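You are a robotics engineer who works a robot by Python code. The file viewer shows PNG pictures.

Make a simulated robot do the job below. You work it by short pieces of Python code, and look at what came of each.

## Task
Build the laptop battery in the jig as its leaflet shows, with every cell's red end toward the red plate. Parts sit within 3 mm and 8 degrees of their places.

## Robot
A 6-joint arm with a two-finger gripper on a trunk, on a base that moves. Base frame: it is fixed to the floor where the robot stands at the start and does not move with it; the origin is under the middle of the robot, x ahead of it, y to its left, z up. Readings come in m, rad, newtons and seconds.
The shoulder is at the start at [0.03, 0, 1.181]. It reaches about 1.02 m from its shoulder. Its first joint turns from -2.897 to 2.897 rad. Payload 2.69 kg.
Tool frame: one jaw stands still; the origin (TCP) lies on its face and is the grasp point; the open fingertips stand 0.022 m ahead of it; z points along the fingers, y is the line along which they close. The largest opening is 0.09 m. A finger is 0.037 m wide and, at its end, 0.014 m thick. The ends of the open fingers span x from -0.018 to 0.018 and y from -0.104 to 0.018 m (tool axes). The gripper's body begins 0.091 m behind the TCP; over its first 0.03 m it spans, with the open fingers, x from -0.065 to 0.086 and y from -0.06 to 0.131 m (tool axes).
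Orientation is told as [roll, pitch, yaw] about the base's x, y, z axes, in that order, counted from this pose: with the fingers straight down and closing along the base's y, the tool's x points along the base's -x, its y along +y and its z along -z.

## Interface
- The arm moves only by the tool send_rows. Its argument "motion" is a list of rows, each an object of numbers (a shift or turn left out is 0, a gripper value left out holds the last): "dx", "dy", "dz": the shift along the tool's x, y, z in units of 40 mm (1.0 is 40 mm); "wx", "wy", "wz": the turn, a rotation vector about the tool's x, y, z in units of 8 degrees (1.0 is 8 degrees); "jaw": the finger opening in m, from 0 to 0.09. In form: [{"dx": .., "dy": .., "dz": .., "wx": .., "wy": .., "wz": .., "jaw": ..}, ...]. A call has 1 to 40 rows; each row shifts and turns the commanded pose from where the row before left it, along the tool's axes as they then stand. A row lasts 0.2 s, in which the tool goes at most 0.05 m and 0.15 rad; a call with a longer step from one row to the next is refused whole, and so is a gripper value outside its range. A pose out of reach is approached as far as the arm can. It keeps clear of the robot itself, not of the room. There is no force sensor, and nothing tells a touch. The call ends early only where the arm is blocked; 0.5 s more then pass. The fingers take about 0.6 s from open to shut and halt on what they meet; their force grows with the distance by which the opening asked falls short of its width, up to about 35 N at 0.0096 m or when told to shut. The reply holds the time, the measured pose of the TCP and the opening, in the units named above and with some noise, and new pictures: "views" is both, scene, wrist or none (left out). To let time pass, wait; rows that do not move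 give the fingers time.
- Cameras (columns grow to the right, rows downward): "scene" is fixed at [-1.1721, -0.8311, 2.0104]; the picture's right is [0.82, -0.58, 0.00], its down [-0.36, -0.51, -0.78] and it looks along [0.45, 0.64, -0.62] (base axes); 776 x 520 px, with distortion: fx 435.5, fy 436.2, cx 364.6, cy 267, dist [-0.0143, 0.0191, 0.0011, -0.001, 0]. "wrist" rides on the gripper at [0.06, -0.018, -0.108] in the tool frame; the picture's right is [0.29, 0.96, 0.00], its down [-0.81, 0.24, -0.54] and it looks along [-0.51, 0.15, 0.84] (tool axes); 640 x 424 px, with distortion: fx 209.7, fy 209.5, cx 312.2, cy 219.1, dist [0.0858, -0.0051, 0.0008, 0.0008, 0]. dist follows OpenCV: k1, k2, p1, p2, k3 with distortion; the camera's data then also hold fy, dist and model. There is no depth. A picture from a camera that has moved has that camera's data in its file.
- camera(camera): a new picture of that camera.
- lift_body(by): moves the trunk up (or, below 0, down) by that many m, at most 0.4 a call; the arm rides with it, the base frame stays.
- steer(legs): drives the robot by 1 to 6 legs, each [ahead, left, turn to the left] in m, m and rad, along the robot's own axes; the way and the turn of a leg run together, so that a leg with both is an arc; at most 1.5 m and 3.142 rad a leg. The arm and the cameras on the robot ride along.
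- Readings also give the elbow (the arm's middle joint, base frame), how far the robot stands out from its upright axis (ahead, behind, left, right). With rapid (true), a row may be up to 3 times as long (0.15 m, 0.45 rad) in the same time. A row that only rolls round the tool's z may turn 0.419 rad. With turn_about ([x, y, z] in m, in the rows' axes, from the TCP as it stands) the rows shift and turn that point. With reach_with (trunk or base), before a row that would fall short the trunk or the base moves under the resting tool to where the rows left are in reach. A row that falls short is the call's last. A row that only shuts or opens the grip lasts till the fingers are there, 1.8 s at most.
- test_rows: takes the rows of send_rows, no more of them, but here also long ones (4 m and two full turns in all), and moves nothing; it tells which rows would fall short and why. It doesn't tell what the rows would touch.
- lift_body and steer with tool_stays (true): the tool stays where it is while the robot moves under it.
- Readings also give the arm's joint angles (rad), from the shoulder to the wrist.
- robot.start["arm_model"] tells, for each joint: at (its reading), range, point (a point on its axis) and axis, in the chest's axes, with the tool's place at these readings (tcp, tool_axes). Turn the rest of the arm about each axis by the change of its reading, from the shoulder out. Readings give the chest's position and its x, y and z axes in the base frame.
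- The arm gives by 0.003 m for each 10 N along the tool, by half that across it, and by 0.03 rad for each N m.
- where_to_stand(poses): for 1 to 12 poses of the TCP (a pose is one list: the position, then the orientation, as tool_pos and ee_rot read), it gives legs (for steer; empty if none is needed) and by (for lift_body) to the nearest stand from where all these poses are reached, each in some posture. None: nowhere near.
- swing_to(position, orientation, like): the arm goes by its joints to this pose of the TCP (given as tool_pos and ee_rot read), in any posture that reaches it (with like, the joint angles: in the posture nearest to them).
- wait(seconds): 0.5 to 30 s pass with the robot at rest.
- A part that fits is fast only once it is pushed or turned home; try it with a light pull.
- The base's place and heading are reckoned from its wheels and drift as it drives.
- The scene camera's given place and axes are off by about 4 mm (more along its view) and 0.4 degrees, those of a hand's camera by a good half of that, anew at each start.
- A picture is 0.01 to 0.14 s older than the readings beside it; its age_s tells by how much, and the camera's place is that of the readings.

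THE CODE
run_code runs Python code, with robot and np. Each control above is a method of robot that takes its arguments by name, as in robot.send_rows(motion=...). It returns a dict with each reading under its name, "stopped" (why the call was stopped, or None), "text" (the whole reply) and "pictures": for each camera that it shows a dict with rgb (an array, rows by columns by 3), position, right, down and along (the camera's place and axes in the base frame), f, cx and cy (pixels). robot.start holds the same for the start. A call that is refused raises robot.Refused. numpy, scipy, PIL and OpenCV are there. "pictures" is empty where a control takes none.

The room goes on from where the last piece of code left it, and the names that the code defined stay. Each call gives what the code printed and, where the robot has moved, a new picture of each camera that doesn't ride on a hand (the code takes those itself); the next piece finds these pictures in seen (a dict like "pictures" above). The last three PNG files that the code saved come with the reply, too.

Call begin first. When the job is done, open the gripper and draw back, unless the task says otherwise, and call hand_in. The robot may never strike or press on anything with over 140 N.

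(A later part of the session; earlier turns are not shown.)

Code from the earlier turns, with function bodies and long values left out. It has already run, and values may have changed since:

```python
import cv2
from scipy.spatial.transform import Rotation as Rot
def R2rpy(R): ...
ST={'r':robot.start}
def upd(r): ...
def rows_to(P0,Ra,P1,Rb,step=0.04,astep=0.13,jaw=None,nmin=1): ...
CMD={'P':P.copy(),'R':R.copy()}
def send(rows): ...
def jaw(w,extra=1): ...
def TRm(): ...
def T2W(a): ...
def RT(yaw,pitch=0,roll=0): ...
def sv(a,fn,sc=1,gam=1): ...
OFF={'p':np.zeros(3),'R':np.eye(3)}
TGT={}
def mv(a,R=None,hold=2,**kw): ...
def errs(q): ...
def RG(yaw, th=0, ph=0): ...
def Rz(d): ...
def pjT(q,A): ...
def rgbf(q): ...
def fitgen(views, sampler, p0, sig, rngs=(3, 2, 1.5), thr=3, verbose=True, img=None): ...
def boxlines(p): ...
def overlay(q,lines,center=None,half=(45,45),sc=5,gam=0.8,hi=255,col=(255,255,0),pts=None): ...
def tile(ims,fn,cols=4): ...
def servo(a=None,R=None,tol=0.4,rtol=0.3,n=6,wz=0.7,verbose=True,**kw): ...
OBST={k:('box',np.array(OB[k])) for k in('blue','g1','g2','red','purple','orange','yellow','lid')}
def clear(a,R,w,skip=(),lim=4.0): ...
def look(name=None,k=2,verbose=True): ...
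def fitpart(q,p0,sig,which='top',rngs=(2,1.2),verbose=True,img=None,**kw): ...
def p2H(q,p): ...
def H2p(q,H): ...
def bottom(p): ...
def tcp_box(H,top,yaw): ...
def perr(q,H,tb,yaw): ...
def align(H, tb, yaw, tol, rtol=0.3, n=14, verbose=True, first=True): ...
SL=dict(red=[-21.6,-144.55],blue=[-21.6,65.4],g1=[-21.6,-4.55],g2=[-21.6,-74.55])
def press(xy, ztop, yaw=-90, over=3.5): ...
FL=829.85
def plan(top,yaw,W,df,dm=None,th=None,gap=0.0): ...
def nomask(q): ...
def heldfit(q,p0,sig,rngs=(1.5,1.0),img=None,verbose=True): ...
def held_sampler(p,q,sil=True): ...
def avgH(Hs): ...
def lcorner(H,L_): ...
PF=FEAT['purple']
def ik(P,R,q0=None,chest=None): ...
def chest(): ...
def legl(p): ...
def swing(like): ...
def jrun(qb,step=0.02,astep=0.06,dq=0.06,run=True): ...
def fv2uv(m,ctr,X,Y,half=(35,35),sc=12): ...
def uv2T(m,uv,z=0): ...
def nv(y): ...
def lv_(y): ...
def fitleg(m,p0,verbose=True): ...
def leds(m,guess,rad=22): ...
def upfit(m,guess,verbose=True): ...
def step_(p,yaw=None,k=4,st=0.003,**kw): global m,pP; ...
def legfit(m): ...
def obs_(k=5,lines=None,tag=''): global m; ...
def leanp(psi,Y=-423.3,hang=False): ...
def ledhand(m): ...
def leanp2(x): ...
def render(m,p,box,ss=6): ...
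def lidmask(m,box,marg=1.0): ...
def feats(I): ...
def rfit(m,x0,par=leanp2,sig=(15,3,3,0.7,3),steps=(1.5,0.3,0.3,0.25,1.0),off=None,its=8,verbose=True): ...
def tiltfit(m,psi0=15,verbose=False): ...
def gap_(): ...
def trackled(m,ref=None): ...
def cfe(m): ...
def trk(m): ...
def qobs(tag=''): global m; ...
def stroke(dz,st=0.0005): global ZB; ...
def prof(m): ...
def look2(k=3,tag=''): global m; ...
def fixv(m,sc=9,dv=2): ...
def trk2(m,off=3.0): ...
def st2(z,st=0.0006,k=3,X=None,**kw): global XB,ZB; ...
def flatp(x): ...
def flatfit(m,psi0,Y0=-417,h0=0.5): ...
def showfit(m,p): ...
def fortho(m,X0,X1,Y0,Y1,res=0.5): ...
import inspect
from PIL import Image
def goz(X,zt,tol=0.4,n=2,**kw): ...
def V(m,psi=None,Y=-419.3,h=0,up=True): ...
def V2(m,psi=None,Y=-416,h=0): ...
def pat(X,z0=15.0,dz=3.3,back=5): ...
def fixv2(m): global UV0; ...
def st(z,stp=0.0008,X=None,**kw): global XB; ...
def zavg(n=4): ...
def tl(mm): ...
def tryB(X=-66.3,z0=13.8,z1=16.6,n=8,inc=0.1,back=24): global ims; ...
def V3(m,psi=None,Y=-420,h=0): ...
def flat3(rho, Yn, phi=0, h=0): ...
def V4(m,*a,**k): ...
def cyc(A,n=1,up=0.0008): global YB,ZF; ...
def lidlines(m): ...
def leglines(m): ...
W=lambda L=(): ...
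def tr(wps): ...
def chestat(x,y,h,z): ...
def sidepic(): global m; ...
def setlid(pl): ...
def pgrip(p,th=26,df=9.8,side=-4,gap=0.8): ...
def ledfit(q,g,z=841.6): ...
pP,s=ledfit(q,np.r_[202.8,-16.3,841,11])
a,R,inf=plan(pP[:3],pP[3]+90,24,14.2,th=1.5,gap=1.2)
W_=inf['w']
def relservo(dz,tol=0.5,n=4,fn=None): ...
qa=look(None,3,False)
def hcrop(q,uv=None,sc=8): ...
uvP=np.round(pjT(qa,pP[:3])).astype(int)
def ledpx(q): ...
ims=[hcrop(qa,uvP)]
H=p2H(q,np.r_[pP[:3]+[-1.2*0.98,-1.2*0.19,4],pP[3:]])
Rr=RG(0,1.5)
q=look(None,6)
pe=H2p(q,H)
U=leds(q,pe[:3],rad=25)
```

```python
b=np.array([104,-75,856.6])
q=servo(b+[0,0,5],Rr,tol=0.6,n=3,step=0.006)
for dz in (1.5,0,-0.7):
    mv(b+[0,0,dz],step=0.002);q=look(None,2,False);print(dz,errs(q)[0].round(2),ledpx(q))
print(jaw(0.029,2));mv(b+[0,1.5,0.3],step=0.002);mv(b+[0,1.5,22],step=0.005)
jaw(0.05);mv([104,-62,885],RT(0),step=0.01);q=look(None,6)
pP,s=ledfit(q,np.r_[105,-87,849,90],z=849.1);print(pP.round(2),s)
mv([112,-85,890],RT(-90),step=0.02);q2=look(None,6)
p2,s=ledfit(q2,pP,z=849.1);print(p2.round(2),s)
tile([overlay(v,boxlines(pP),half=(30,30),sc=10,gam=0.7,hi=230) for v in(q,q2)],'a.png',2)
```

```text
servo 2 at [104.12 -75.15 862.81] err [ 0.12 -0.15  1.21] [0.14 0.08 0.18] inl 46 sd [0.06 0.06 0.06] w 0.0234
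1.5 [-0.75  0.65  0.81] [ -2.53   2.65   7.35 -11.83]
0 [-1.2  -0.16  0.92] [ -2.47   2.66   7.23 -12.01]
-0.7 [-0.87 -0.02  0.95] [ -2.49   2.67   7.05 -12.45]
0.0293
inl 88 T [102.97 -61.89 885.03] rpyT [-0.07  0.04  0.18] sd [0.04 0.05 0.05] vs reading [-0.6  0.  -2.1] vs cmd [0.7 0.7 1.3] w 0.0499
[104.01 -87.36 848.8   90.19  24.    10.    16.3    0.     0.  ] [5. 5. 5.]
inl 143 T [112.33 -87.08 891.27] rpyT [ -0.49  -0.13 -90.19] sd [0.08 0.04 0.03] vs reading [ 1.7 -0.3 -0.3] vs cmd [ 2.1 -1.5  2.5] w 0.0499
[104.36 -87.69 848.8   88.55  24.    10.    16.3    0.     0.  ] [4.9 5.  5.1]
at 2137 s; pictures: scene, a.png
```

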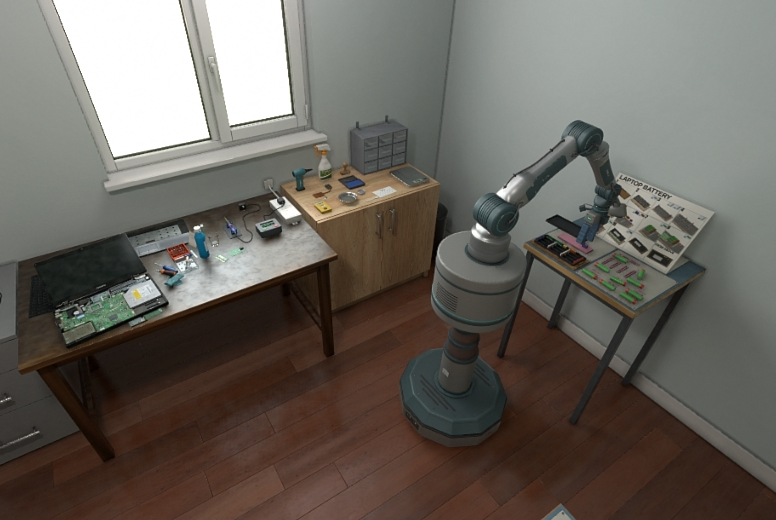

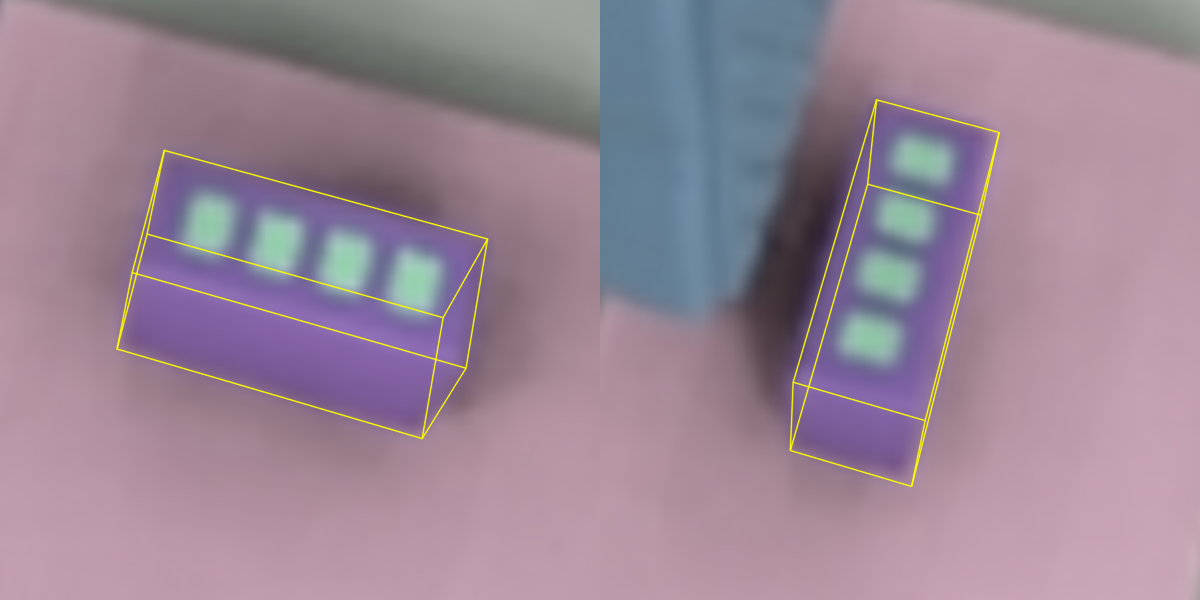

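```python
pP=np.r_[104.2,-87.5,848.8,89.7,24,10,16.3,0,0]
def deepest(yaw,W,df,th,side,op=1.5,lim=0.3):
    for top in np.arange(858,845,-0.25):
        a,R,inf=plan(np.r_[SL['purple'],top]+Rz(yaw)@[side,0,0],yaw,W,df,th=th)
        c=clear(a,R,inf['w']+op,lim=lim)+clear(a,R,inf['w'],lim=lim)
        if c: break
    dm=inf['dm'];al=np.degrees(np.arctan(dm/W))
    print('yaw',yaw,'W',W,'th',th,'df',df,'dm',dm,'dev %.0f/%.0f'%(al,th-al),'engaged %.1f'%(835.3-(top+0.25-16.3)),c)
for th,df in((22,11),(25,10),(26,9.7),(28,9.1),(30,8.5)): deepest(-90,10,df,th,-5)
for th,df in((17,12.5),(20,11.5)): deepest(90,10,df,th,5)
for th,df in((10,9.3),(14,7),(18,5.2)): deepest(0,24,df,th,9)
```

```text
yaw -90 W 10 th 22 df 11 dm 2.2 dev 12/10 engaged 0.8 [('fixed', 'back', 0.3), ('fixed', 'back', 0.3)]
yaw -90 W 10 th 25 df 10 dm 2.1 dev 12/13 engaged 2.1 [('fixed', 'back', 0.1), ('moving', 'part', 0.2), ('fixed', 'back', 0.1)]
yaw -90 W 10 th 26 df 9.7 dm 2.1 dev 12/14 engaged 2.1 [('moving', 'part', 0.2)]
yaw -90 W 10 th 28 df 9.1 dm 2.1 dev 12/16 engaged 2.3 [('moving', 'part', 0.1)]
yaw -90 W 10 th 30 df 8.5 dm 2.1 dev 12/18 engaged 1.6 [('moving', 'part', 0.2)]
yaw 90 W 10 th 17 df 12.5 dm 2.0 dev 11/6 engaged -0.7 [('fixed', 'part', 0.2), ('fixed', 'part', 0.2)]
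yaw 90 W 10 th 20 df 11.5 dm 2.0 dev 11/9 engaged 0.3 [('fixed', 'part', 0.3), ('fixed', 'part', 0.3)]
yaw 0 W 24 th 10 df 9.3 dm 2.4 dev 6/4 engaged -2.2 [('fixed', 'orange', 0.3), ('fixed', 'orange', 0.3)]
yaw 0 W 24 th 14 df 7 dm 2.3 dev 5/9 engaged 1.1 [('fixed', 'orange', 0.3), ('fixed', 'orange', 0.3)]
yaw 0 W 24 th 18 df 5.2 dm 2.6 dev 6/12 engaged 1.1 [('moving', 'back', 0.2), ('moving', 'part', 0.2)]
at 2137 s; pictures: none, as the robot has not moved
```

```python
a,R,inf=plan(pP[:3]+Rz(pP[3]-180)@[-5,0,0],pP[3]-180,10,10.1,th=25,gap=0.6);W_=inf['w'];print(a,inf,clear(a,R,W_+5))
aS,RS,_=plan(np.r_[SL['purple'],850]+Rz(-90)@[-5,0,0],-90,10,10.1,th=25)
c_=chest()
for dz in (0,-0.1,-0.15):
    print(dz,ik(T2W(aS),RS,None,(c_[0]+[0,0,dz],c_[1]))[0].round(2),ik(T2W(a),R,None,(c_[0]+[0,0,dz],c_[1]))[0].round(2))
print(ST['r']['joint angles'])
```

```text
[105.9633 -82.5092 858.9769] {'w': 9.0, 'th': 25, 'dm': np.float64(2.2), 'hy': array([ 1.    , -0.0052,  0.    ])} [('moving', 'riser', 3.5)]
0 [ 0.29  0.75  0.    2.18 -0.44 -0.24  1.78] [ 0.17  0.83  0.    1.94 -0.66 -0.09  2.12]
-0.1 [ 0.29  0.51  0.    2.21  1.6   0.1  -0.25] [0.17 0.62 0.   1.97 0.43 0.13 1.03]
-0.15 [0.29 0.4  0.   2.2  0.71 0.16 0.65] [0.17 0.52 0.   1.96 0.24 0.23 1.23]
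[0.155, 0.869, 0.0, 1.592, -0.003, 0.682, 1.466]
at 2137 s; pictures: none, as the robot has not moved
```

```python
a,R,inf=plan(pP[:3]+Rz(pP[3]-90)@[8,0,0],pP[3]-90,24,7.3,th=13.7,gap=0.8);W_=inf['w'];print(a,inf,clear(a,R,W_+5))
mv([112,-78,895],RT(0),step=0.02);jaw((W_+5)*1e-3);mv(a+[0,0,18],R,step=0.015)
q=servo(a+[0,0,8],tol=0.5,n=4,step=0.005)
q=servo(a+[0,0,1.5],tol=0.35,n=5,step=0.003)
q=servo(a,tol=0.35,n=4,step=0.003)
uvP=np.round(pjT(q,pP[:3])).astype(int);q=look(None,3,False);ims=[hcrop(q,uvP)];print(ledpx(q),errs(q))
print('grip',jaw((W_-2.1)*1e-3,3));qa=look(None,4,False);print(ledpx(qa),errs(qa));ims.append(hcrop(qa,uvP))
tile(ims,'a.png',2)
```

```text
[112.253  -77.3957 863.0636] {'w': 23.4, 'th': 13.7, 'dm': np.float64(2.4), 'hy': array([0.0052, 1.    , 0.    ])} []
servo 3 at [112.54 -78.22 871.49] err [ 0.29 -0.82  0.42] [0.07 0.22 0.15] inl 37 sd [0.07 0.07 0.07] w 0.0281
servo 0 at [112.36 -77.34 864.27] err [ 0.11  0.06 -0.29] [-0.03  0.28 -0.02] inl 20 sd [0.14 0.15 0.14] w 0.0281
servo 3 at [112.09 -76.49 863.32] err [-0.17  0.91  0.26] [ 0.06  0.28 -0.4 ] inl 28 sd [0.12 0.11 0.08] w 0.0281
[ -4.77  -0.66   4.08 -12.  ] (array([-0.18  ,  0.9185,  0.254 ]), array([ 0.0576,  0.2741, -0.3974]))
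grip 0.0232
[ -2.26   0.1    6.57 -12.41] (array([0.1984, 0.737 , 0.0095]), array([ 0.1484,  0.3606, -0.3542]))
at 2151 s; pictures: scene, a.png
```

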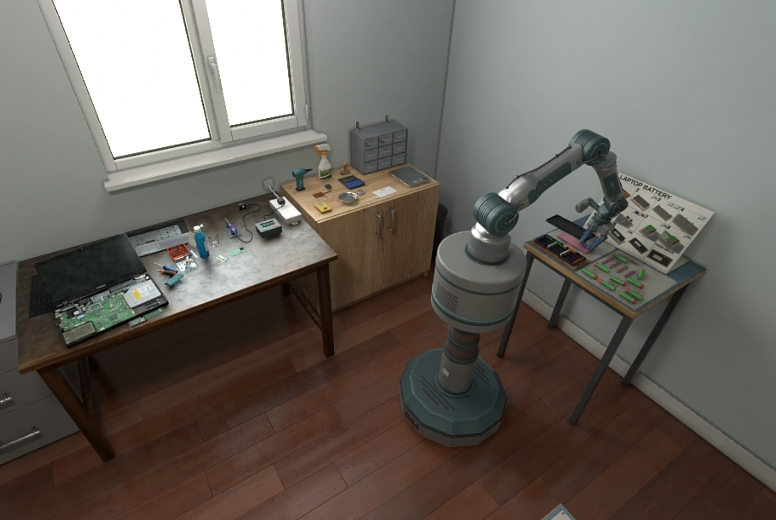

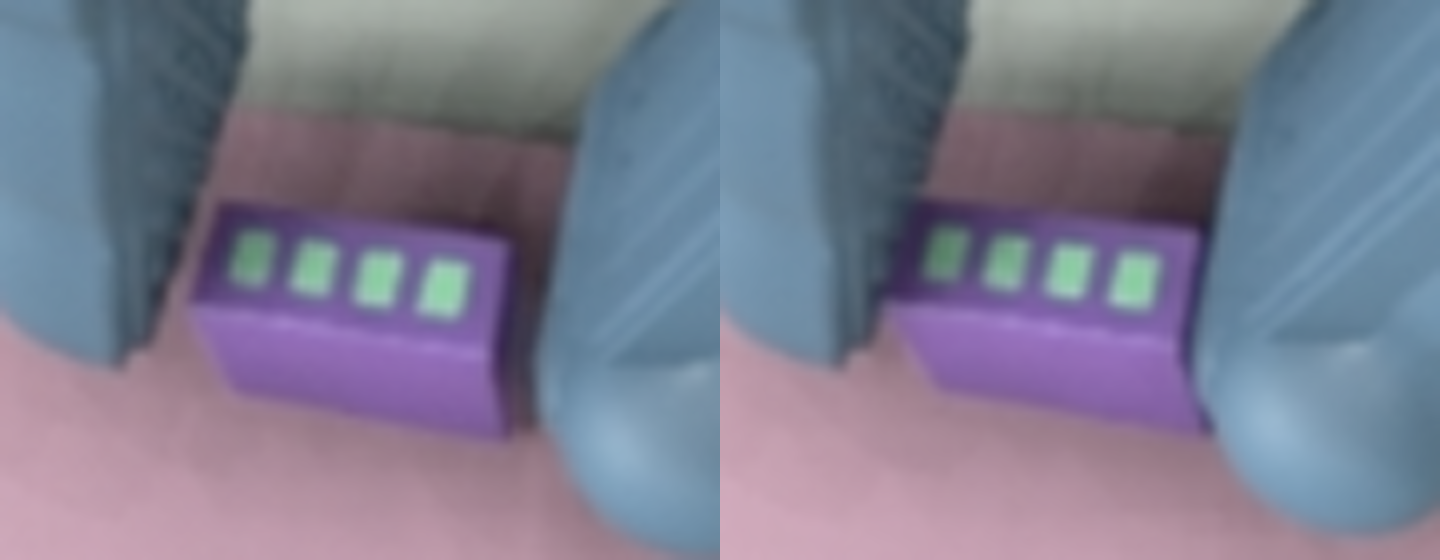

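```python
mv(a+[0,0,3.5],step=0.002);q=look(None,4,False);print(ledpx(q),q['jaw']);ims=[hcrop(q,uvP)]
for wv in([-12,0,4],[0,0,0],[0,10,4],[0,0,0]): mv(a+[0,0,3.5]+wv,step=0.015,hold=0)
upd(robot.wait(seconds=8));q=look(None,6,False);print(ledpx(q),q['jaw']);ims.append(hcrop(q,uvP))
H0=p2H(qa,pP+np.r_[0,1.6,0.3,0,0,0,0,0,0]);pe=H2p(q,H0)
G=lambda q:np.ascontiguousarray(rgbf(q)[...,2]-0.5*rgbf(q)[...,0]-0.9*rgbf(q)[...,1]+0.4*rgbf(q)[...,0])
pf=heldfit(q,pe,[1,1,0.7,2,0,0,0,3,4],rngs=(2.5,1.5,1.0),img=PF)
pf2=fitpart(nomask(q),pf,[1,1,0.7,2,0,0,0,3,4],which='all')
tile(ims,'a.png',2);tile([overlay(q,boxlines(p),center=pf[:3]-[0,0,5],half=(32,25),sc=13,gam=0.7,hi=230) for p in(pf,pf2)],'b.png',2)
```

```text
[ -2.2    0.1    6.35 -11.42] 0.0232
[ -2.26   0.08   6.42 -11.53] 0.0232
fit [103.06 -84.62 852.41  89.88  24.    10.    16.3   -1.15   2.75] sd [0.32 0.31 0.61 0.49 0.   0.   0.   0.51 0.99] n 71 med 0.19
fit [104.21 -84.65 851.4   90.48  24.    10.    16.3    2.36   1.82] sd [0.2  0.12 0.46 0.36 0.   0.   0.   0.37 0.56] n 86 med 0.8
at 2163 s; pictures: scene, a.png, b.png
```

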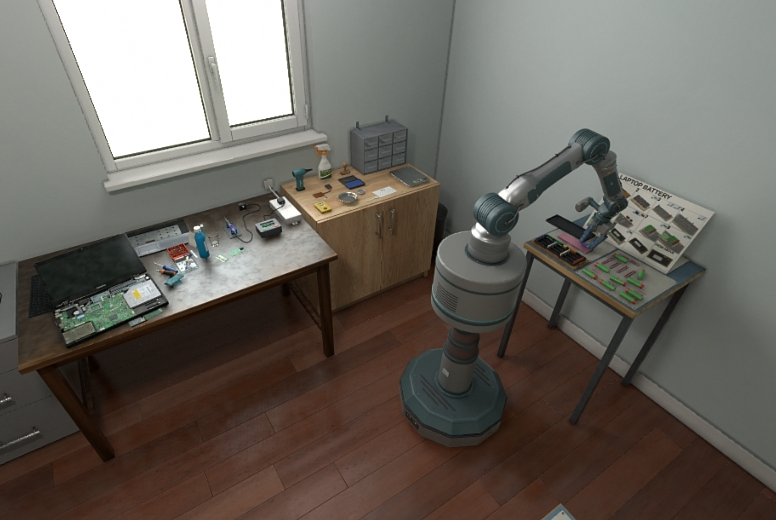

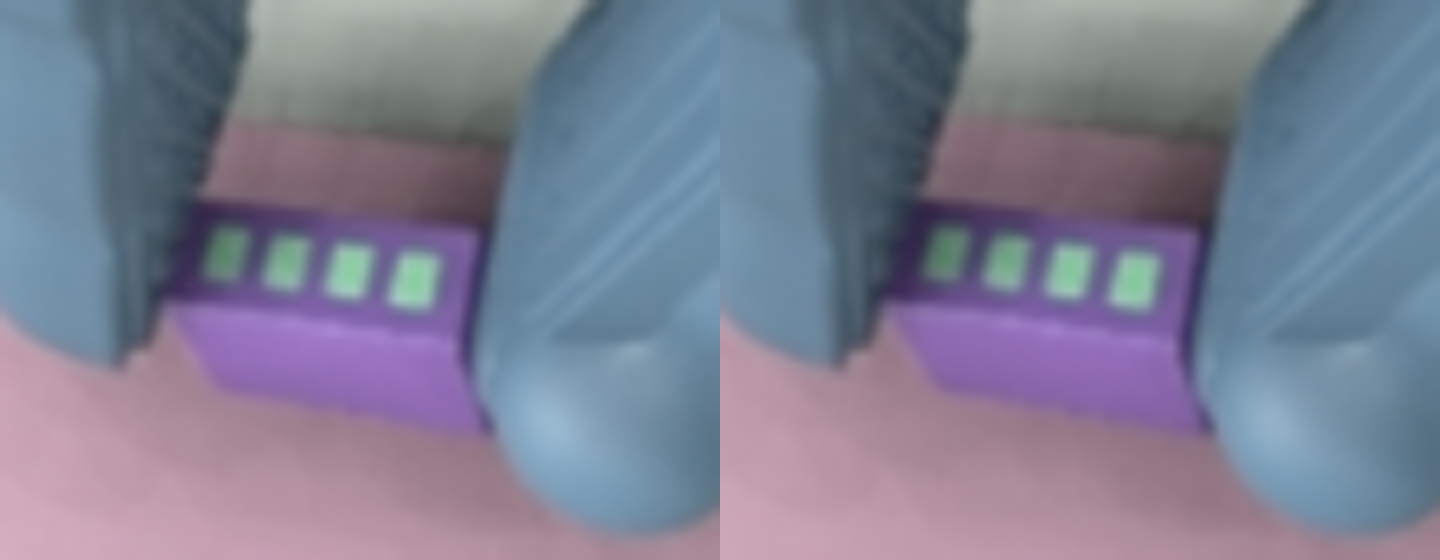

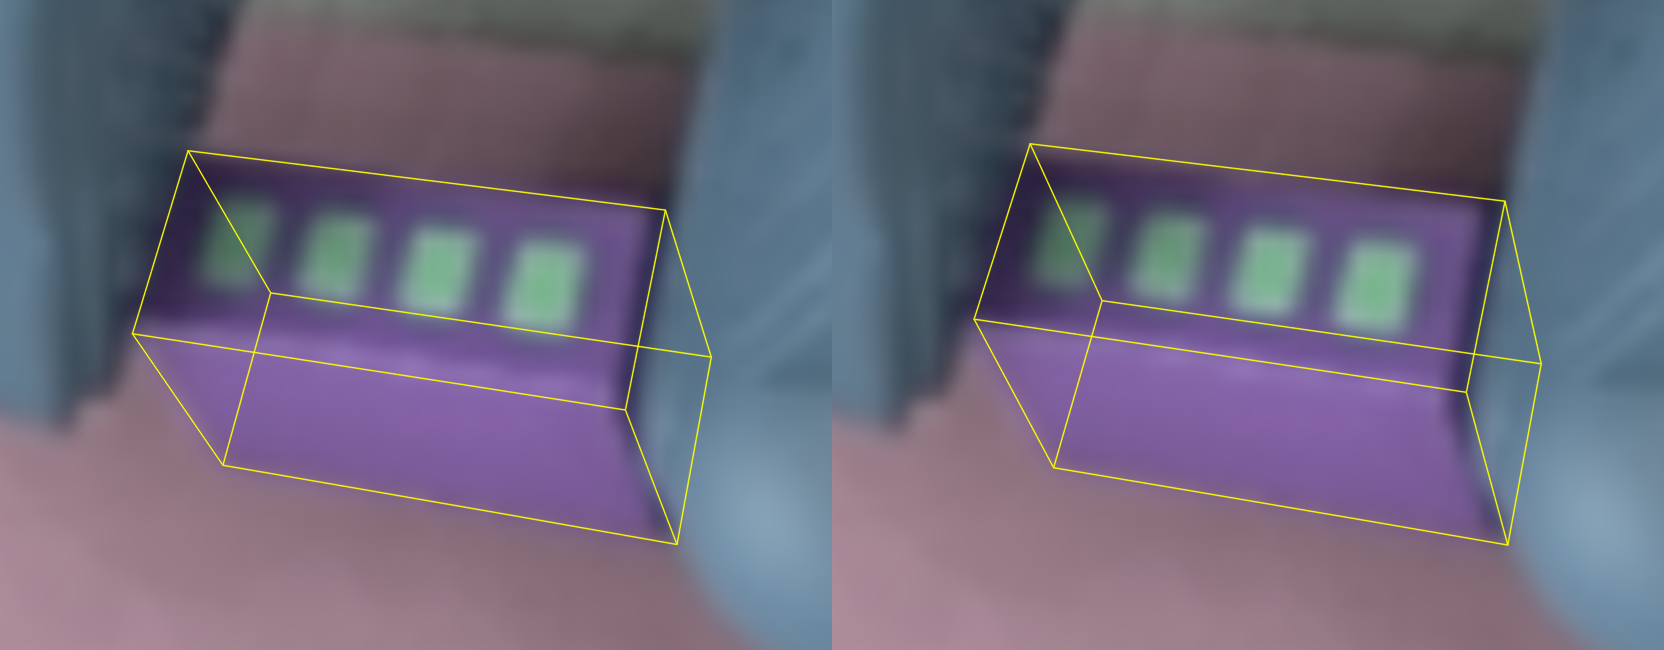

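```python
p0=np.r_[104.2,-85.4,849.35,89.8,24,10,16.3,0,2.7]
pa=heldfit(qa,p0,[1,1,0.1,1.5,0,0,0,0.5,1.5],rngs=(2,1.3,1.0),img=PF)
Ha=p2H(qa,pa);pe=H2p(q,Ha);pb=heldfit(q,pe,[1,1,0.1,1.5,0,0,0,0.5,1.5],rngs=(1.3,1.0),img=PF);Hb=p2H(q,pb)
print(bottom(pa).round(2),bottom(pe).round(2),bottom(pb).round(2))
H=avgH([Ha,Hb]);print(H['t'].round(2));lcorner(H,24)
tb=np.r_[SL['purple'],FL]
for h in (7.3,5.45,4.3):
    aS,RS=tcp_box(H,tb+[0,0,h+16.3],90);print(h,aS.round(1),np.degrees(R2rpy(TRm().T@RS)).round(1),clear(aS,RS,23.2,lim=2),clear(aS,RS,25,lim=1))
```

```text
fit [104.05 -85.45 849.33  89.2   24.    10.    16.3   -0.76   3.66] sd [0.08 0.16 0.1  0.47 0.   0.   0.   0.32 0.88] n 73 med 0.26
fit [102.95 -84.62 852.72  89.58  24.    10.    16.3   -1.08   3.32] sd [0.09 0.16 0.1  0.46 0.   0.   0.   0.32 0.85] n 71 med 0.21
[104.25 -86.49 833.07] [103.23 -85.61 836.46] [103.25 -85.56 836.45]
[  8.25 -11.95  11.26]
top end in tool [ 8.26 -0.5  14.84]
7.3 [  29.8 -117.4  867.6] [17.4  1.3 -0. ] [('moving', 'red', 1.1)] []
5.45 [  29.8 -117.4  865.7] [17.4  1.3 -0. ] [('moving', 'red', 1.1), ('moving', 'back', 0.6), ('moving', 'right', 1.0), ('moving', 'part', 1.1)] [('moving', 'back', -0.1), ('moving', 'right', 0.2), ('moving', 'part', 0.2)]
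4.3 [  29.8 -117.4  864.6] [17.4  1.3 -0. ] [('fixed', 'lip4', 1.0), ('fixed', 'orange', 1.0), ('moving', 'red', 1.1), ('moving', 'back', -0.1), ('moving', 'right', 0.3), ('moving', 'part', -0.1)] [('fixed', 'lip4', 1.0), ('moving', 'back', -0.1), ('moving', 'right', -1.0), ('moving', 'part', -0.3)]
at 2163 s; pictures: none, as the robot has not moved
```

```python
Hl=dict(H);bt=H['t']-H['R'][:,2]*16.3
Hl['R']=H['R']@Rot.from_euler('y',-3.3,degrees=True).as_matrix();Hl['t']=bt+Hl['R'][:,2]*16.3
for h in (7.3,4.4,3.9):
    aS,RS=tcp_box(Hl,tb+[0,0,h+16.3],90);print(h,aS.round(1),np.degrees(R2rpy(TRm().T@RS)).round(1),clear(aS,RS,23.2,lim=2),clear(aS,RS,25,lim=1))
aS,RS=tcp_box(Hl,tb+[0,0,7.8+16.3],90)
mv(a+[0,0,16],step=0.006,hold=0);mv(aS+[0,0,12],RS,step=0.012)
q=servo(aS+[0,0,8],RS,tol=0.7,n=3,step=0.005);q=look(None,3,False);print(ledpx(q))
q,ok=align(Hl,tb+[0,0,7.8],90,np.array([0.2,0.3,0.6]),rtol=0.35,n=12)
q=look(None,6,False);print(ok,ledpx(q),perr(q,Hl,tb,90))
pk=np.r_[SL['purple'],835.3,90,24,10,5.45,0,0]
Image.fromarray(overlay(q,boxlines(H2p(q,H))+boxlines(pk)[:0],center=tb+[0,0,10],half=(50,38),sc=11,gam=0.55,hi=200)).save('a.png')
```

```text
7.3 [  29.8 -115.6  867.1] [14.1  1.3 -0.1] [('moving', 'red', 1.1)] []
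4.4 [  29.8 -115.6  864.2] [14.1  1.3 -0.1] [('fixed', 'lip4', 0.2), ('fixed', 'orange', -0.4), ('moving', 'red', 1.1), ('moving', 'back', 0.7), ('moving', 'right', 1.3), ('moving', 'part', 1.1)] [('fixed', 'lip4', 0.2), ('fixed', 'orange', -0.4), ('moving', 'back', -0.0), ('moving', 'right', 0.4), ('moving', 'part', 0.4)]
3.9 [  29.8 -115.6  863.7] [14.1  1.3 -0.1] [('fixed', 'lip4', 0.0), ('fixed', 'orange', -0.4), ('moving', 'red', 1.1), ('moving', 'back', 0.2), ('moving', 'right', 0.9), ('moving', 'part', 0.6)] [('fixed', 'lip4', 0.0), ('fixed', 'orange', -0.4), ('moving', 'back', -0.1), ('moving', 'right', -0.1), ('moving', 'part', -0.1)]
servo 2 at [  29.23 -115.83  874.82] err [-0.58 -0.18 -0.74] [ 0.05 -0.   -0.13] inl 201 sd [0.03 0.04 0.09] w 0.0232
[-2.52  0.03  2.14 -6.91]
    0 [-0.75 -0.33 -0.81] [ 0.08 -0.07 -0.14] 192
    1 [ 0.28 -0.07 -0.07] [ 0.06 -0.02 -0.12] 198
    2 [ 0.55  0.91 -0.91] [ 0.07 -0.03 -0.12] 194
    3 [ 0.6  -0.97 -0.01] [ 0.09 -0.03 -0.13] 197
    4 [ 0.26 -0.08 -0.06] [ 0.01 -0.02 -0.12] 198
    5 [ 0.19  0.76 -0.32] [ 0.03 -0.02 -0.12] 197
    6 [0.58 0.27 0.43] [ 0.07 -0.03 -0.13] 195
    7 [-0.46 -0.62 -0.16] [ 0.04 -0.01 -0.14] 194
    8 [ 0.54 -0.18  0.22] [ 0.07 -0.03 -0.12] 195
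    9 [-0.21 -0.21 -0.45] [ 0.05 -0.   -0.13] 200
    10 [-0.37  0.57  0.2 ] [ 0.03 -0.02 -0.13] 195
    11 [-0.99  0.4  -0.03] [ 0.05 -0.03 -0.13] 203
False [-2.55  0.01  2.11 -6.71] (array([-0.992 ,  0.4052,  7.7544]), array([-0.0283, -0.0489, -0.1278]))
at 2179 s; pictures: scene, a.png
```

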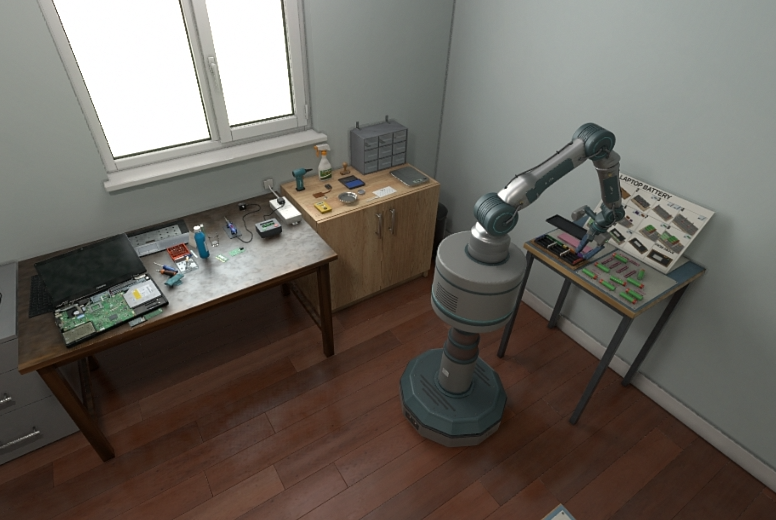

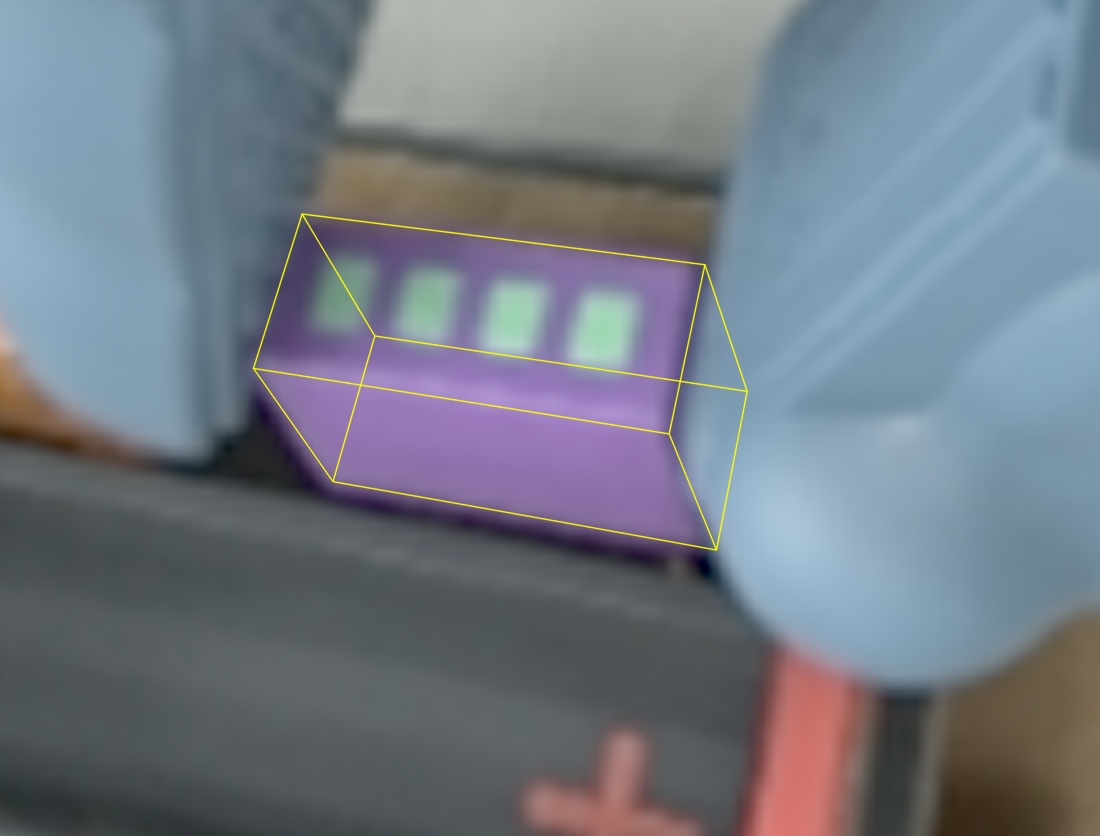

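```python
def align2(H,tb,yaw,tol,n=20,g=0.3,up=2.0,chk=None):
    a,R=tcp_box(H,np.array(tb)+[0,0,H['d'][2]],yaw)
    for i in range(n):
        P1=T2W(a)+OFF['p'];R1=OFF['R']@R;u=np.array([0,0,up*1e-3])
        send(rows_to(CMD['P'],CMD['R'],P1+u,R1,step=0.006)+[{'dx':0.0}]+rows_to(P1+u,R1,P1,R1)+[{'dx':0.0}]*2);CMD['P'],CMD['R']=P1,R1;TGT['a'],TGT['R']=a,R
        q=look(None,1,False);e,er=errs(q);eb,erb=perr(q,H,tb,yaw);print('   ',i,eb.round(2),er.round(2),q['nin'],'' if chk is None else chk(q))
        if (np.abs(eb)<tol).all() and np.abs(er).max()<0.45: return q,True
        OFF['p']=OFF['p']-TRm()@(np.where(np.abs(e)>1.3,0.7,g)*e)*1e-3
        if np.abs(er).max()>0.3: OFF['R']=Rot.from_rotvec(-0.5*TRm()@np.radians(er)).as_matrix()@OFF['R']
    return q,False
OFF['p']=OFF['p']+TRm()@[0.0003,0,0]
q,ok=align2(Hl,tb+[0,0,6.0],90,np.array([0.18,0.4,0.55]),n=14,chk=lambda q:ledpx(q)[:2])
q=look(None,6,False);print(ok,ledpx(q),perr(q,Hl,tb,90))
Image.fromarray(overlay(q,boxlines(H2p(q,H)),center=tb+[0,0,10],half=(50,38),sc=11,gam=0.55,hi=200)).save('a.png')
```

```text
0 [ 0.14  0.41 -0.57] [ 0.09 -0.02 -0.12] 195 [-2.64  0.01]
    1 [ 0.49  0.54 -0.13] [ 0.09 -0.04 -0.13] 197 [-2.7  -0.01]
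    2 [ 0.22 -0.78  0.46] [ 0.08 -0.04 -0.13] 196 [-2.54  0.01]
    3 [0.01 0.4  0.71] [ 0.04 -0.03 -0.13] 197 [-2.8  -0.03]
    4 [1.78 0.19 0.47] [ 0.1  -0.   -0.12] 193 [-2.6  -0.01]
    5 [ 0.45 -0.67 -0.52] [ 0.05 -0.03 -0.13] 196 [-2.51 -0.01]
    6 [-1.05 -0.13  0.02] [ 0.08 -0.03 -0.13] 191 [-2.43 -0.03]
    7 [-1.02  0.19 -0.2 ] [ 0.08 -0.02 -0.13] 193 [-2.53 -0.01]
    8 [-0.57 -0.29  0.23] [ 0.07 -0.03 -0.13] 198 [-2.49 -0.03]
    9 [-0.26 -0.86  0.76] [ 0.08 -0.05 -0.13] 195 [-2.42  0.03]
    10 [-0.45  0.06  0.33] [ 0.09 -0.05 -0.13] 196 [-2.5   0.01]
    11 [-0.06 -0.55 -0.34] [ 0.07 -0.03 -0.13] 195 [-2.61  0.  ]
    12 [0.03 0.14 0.02] [ 0.04 -0.03 -0.12] 197 [-2.5  0. ]
True [-2.54  0.    1.93 -6.81] (array([0.0303, 0.1369, 6.0176]), array([-0.0293, -0.0365, -0.1248]))
at 2194 s; pictures: scene, a.png
```

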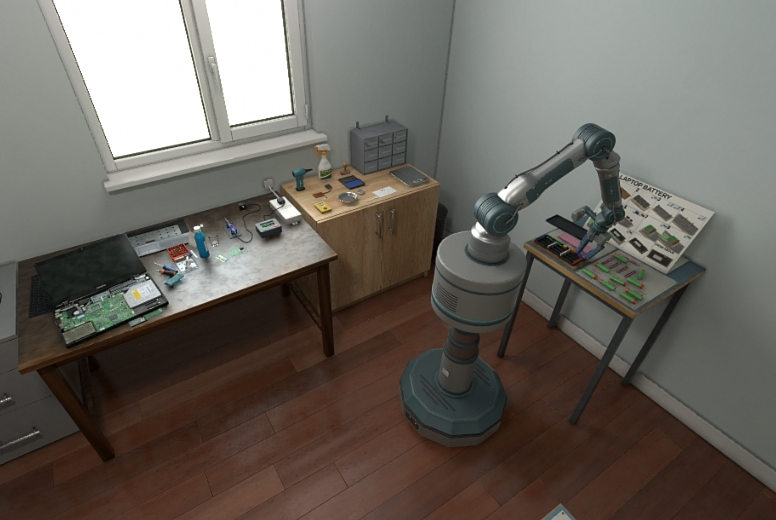

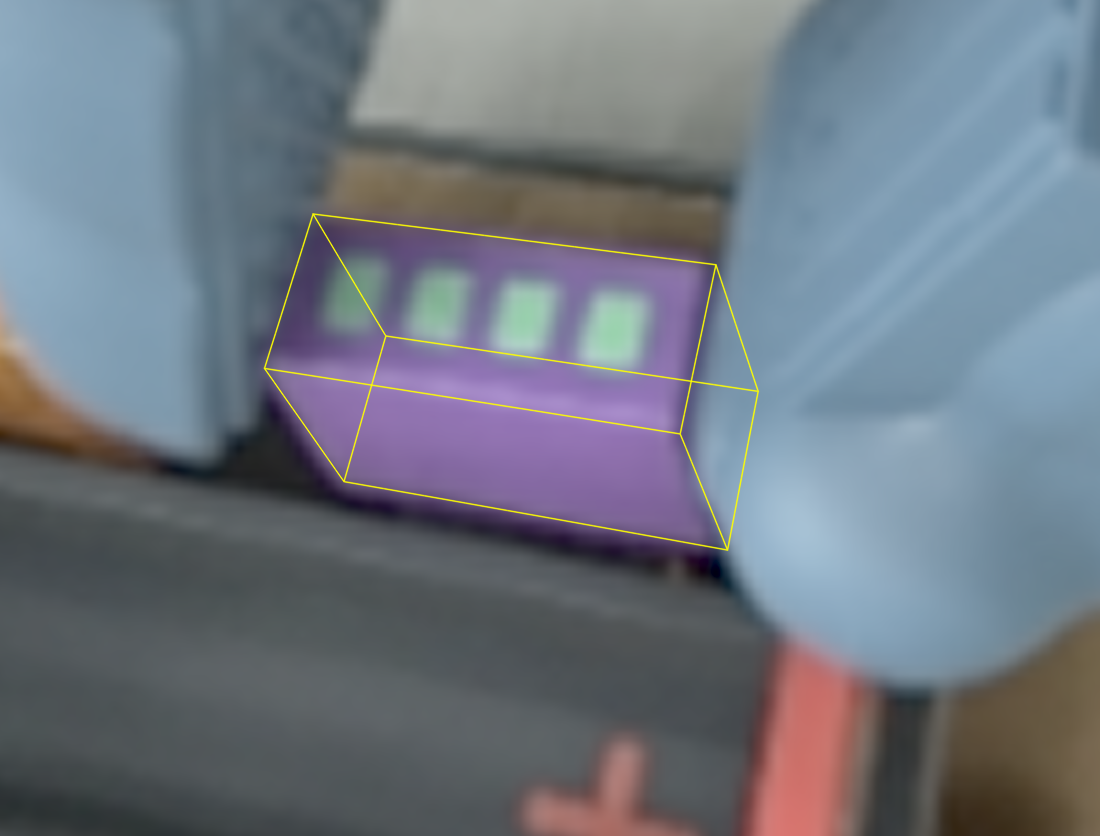

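```python
print(jaw(0.0252,3));q=look(None,6,False);print(errs(q)[0])
ps=np.r_[SL['purple'],846.15,90,24,10,16.3,0,0]
print(ledfit(q,ps,z=846.45))
Image.fromarray(overlay(q,boxlines(ps),center=tb+[0,0,10],half=(50,38),sc=11,gam=0.55,hi=200)).save('a.png')
```

```text
0.0251
[ 0.891  -1.0351  1.0285]
(array([  22.2622, -128.6345,  846.15  ,   82.4104,   24.    ,   10.    ,   16.3   ,    0.    ,    0.    ]), array([5.4, 5.1, 5.1]))
at 2195 s; pictures: scene, a.png
```

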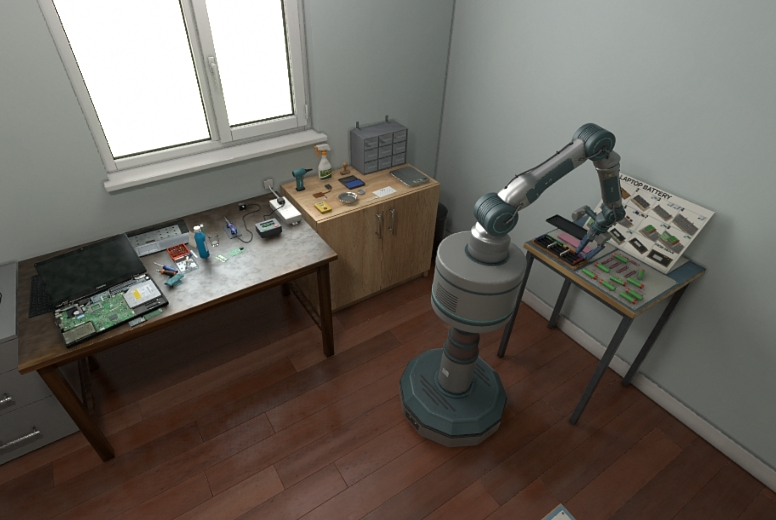

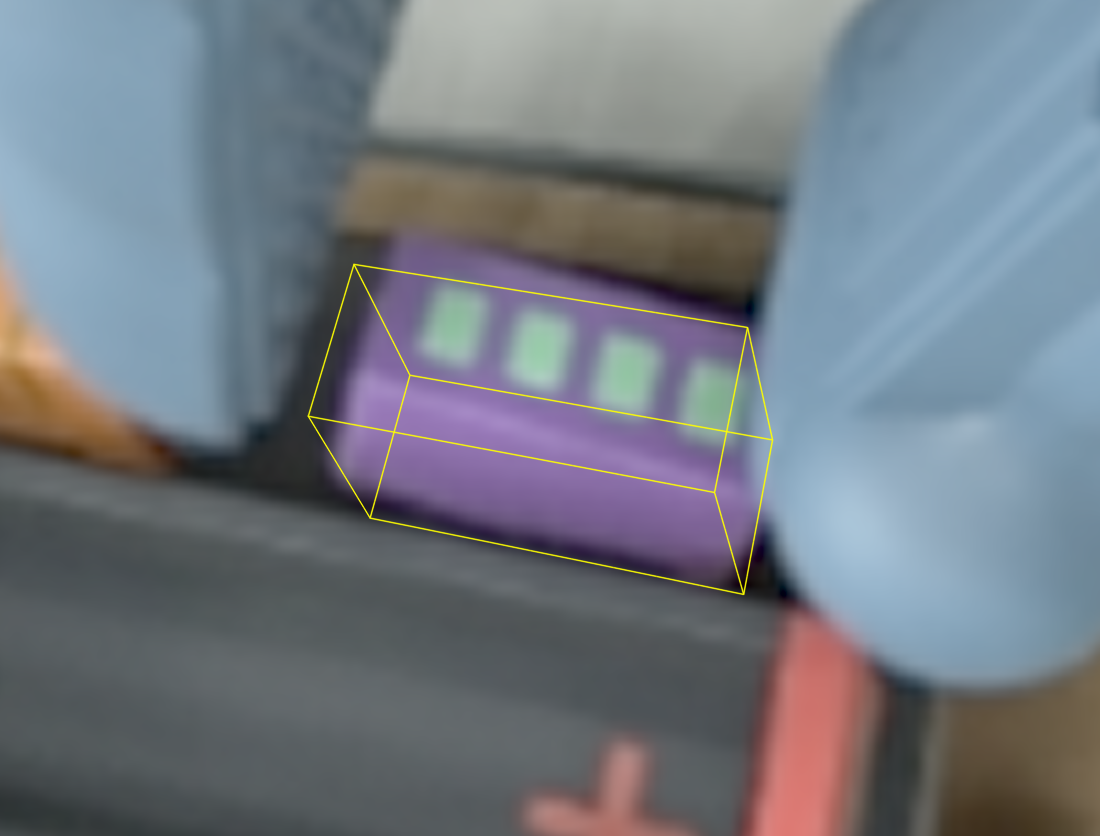

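```python
mv(TGT['a']+[0,0,20],step=0.004);jaw(0.05);mv([30,-100,888],RT(0),step=0.015);q=look(None,8)
p0=np.r_[21.2,-127.8,848.6,90,24,10,16.3,0,-11]
pf=heldfit(q,p0,[1,2,1.5,2,0,0,0,3,5],rngs=(2.5,1.5,1.0),img=PF)
mv([38,-118,890],RT(-90),step=0.02);q2=look(None,8)
pf2=fitpart([q,q2],pf,[1,2,1.5,2,0,0,0,3,5],which='top',img=None)
print(bottom(pf).round(2),bottom(pf2).round(2))
tile([overlay(v,boxlines(pf),center=tb+[0,0,10],half=(36,32),sc=11,gam=0.55,hi=200) for v in(q,q2)],'a.png',2)
```

```text
inl 229 T [  30.06 -101.7   887.41] rpyT [ 0.23 -0.11 -0.09] sd [0.04 0.05 0.08] vs reading [ 0.1 -0.6 -0.8] vs cmd [ 1.7 -2.5  2.1] w 0.0502
fit [  20.8  -125.72  847.23   91.45   24.     10.     16.3    -4.23   -1.76] sd [0.23 0.1  0.56 0.39 0.   0.   0.   0.4  0.5 ] n 100 med 0.34
inl 108 T [  38.98 -117.95  890.62] rpyT [  0.02   0.36 -89.89] sd [0.09 0.08 0.15] vs reading [ 1.  -2.  -0.7] vs cmd [ 2.6 -0.7  3.3] w 0.0502
fit [  21.2  -125.76  846.03   89.83   24.     10.     16.3    -0.76    1.54] sd [0.06 0.08 0.18 0.36 0.   0.   0.   1.41 0.93] n 82 med 0.41
[  21.99 -125.19  830.98] [  21.41 -126.2   829.74]
at 2201 s; pictures: scene, a.png
```

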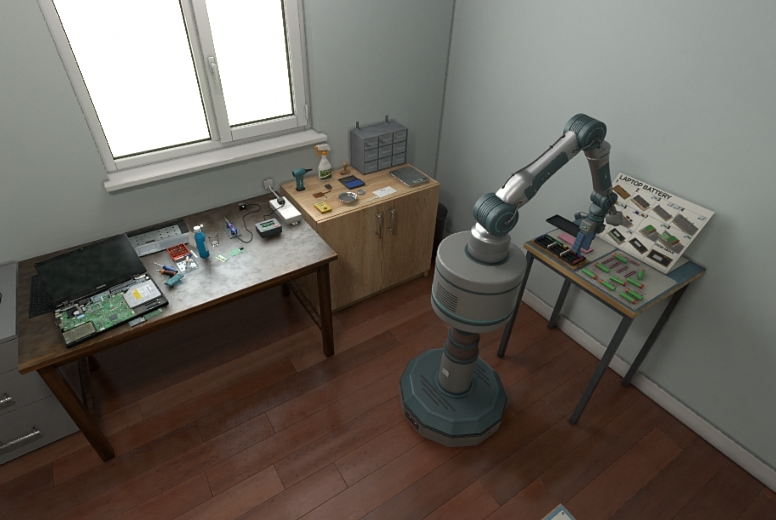

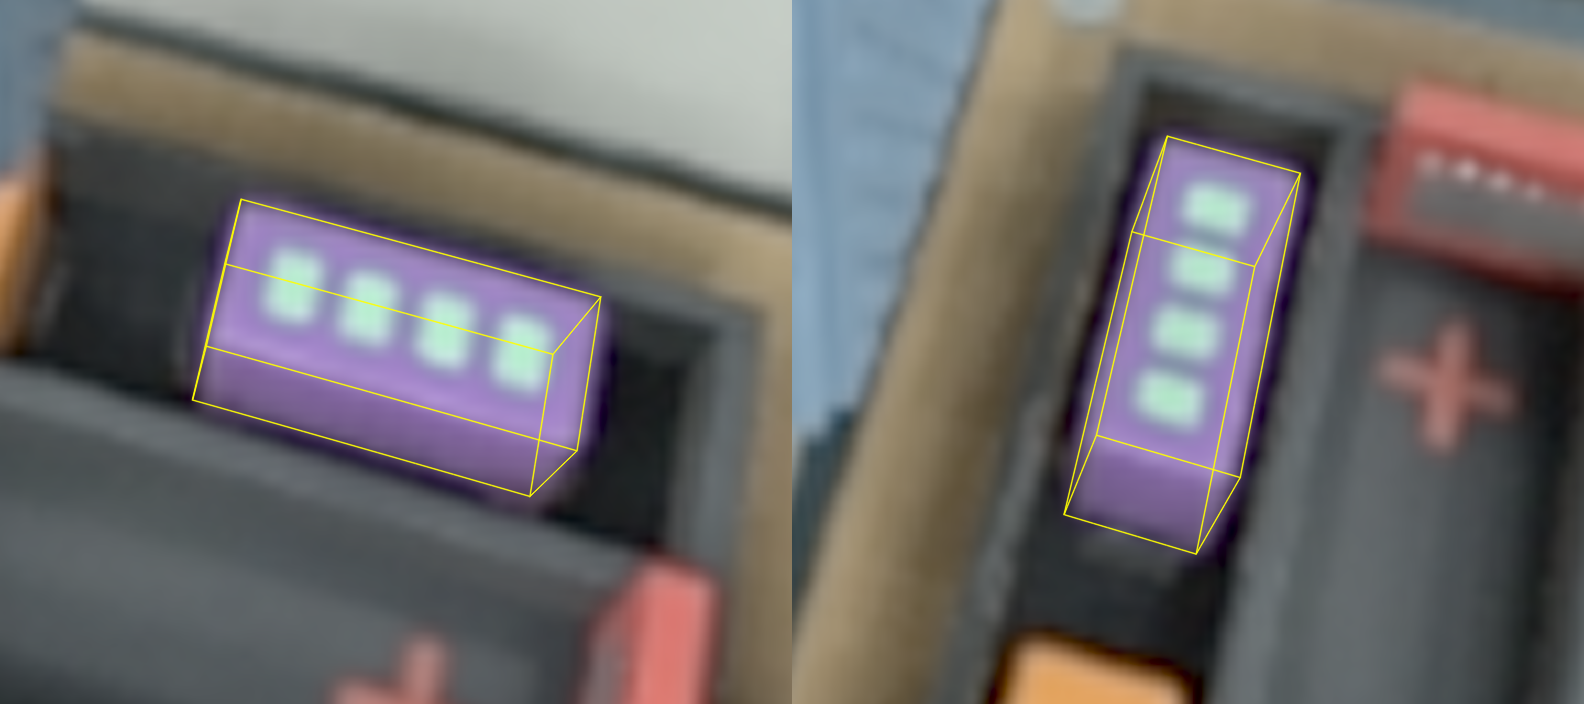

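```python
OBST['purple']=('box',np.r_[21.2,-125.6,846.15,90,24,10,16.3])
q=press([21.2,-125.2],845.9,yaw=-90,over=3)
jaw(0.05);mv([38,-118,890],RT(-90),step=0.02);q2=look(None,6);print(ledfit(q2,ps,z=846.45))
mv([30,-100,888],RT(0),step=0.02);q=look(None,6);print(ledfit(q,ps,z=846.45))
pf2=fitpart([q,q2],ps,[1,2,1.5,2,0,0,0,3,5],which='top',img=None)
sv(rgbf(q)[::-1,::-1],'a.png',sc=2.5,gam=0.7)
```

```text
press 0 tip z 847.00 [0.1 0.1 1.1] [0.12 0.16 0.1 ]
  press -1.5 tip z 846.68 [0.3 0.4 2.3] [0.11 0.14 0.09]
  press -3 tip z 846.66 [0.3 0.4 3.8] [0.11 0.15 0.09]
inl 153 T [  38.54 -117.96  893.52] rpyT [ -0.08   0.01 -89.89] sd [0.07 0.04 0.11] vs reading [ 2.3 -1.7 -0.6] vs cmd [ 2.5 -0.8  4.7] w 0.0502
(array([  21.5134, -125.7593,  846.15  ,   89.5021,   24.    ,   10.    ,   16.3   ,    0.    ,    0.    ]), array([5.2, 4.8, 5.1]))
inl 238 T [ 30.3 -99.  889.3] rpyT [-0.13 -0.17 -0.03] sd [0.04 0.05 0.08] vs reading [ 0.3 -1.  -1.4] vs cmd [2.3 0.2 2.5] w 0.0502
(array([  21.5883, -125.6624,  846.15  ,   89.9988,   24.    ,   10.    ,   16.3   ,    0.    ,    0.    ]), array([4.8, 5. , 5.1]))
fit [  21.33 -125.49  846.34   90.06   24.     10.     16.3    -0.34    1.32] sd [0.05 0.08 0.18 0.35 0.   0.   0.   1.4  0.92] n 82 med 0.33
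at 2214 s; pictures: scene, a.png
```

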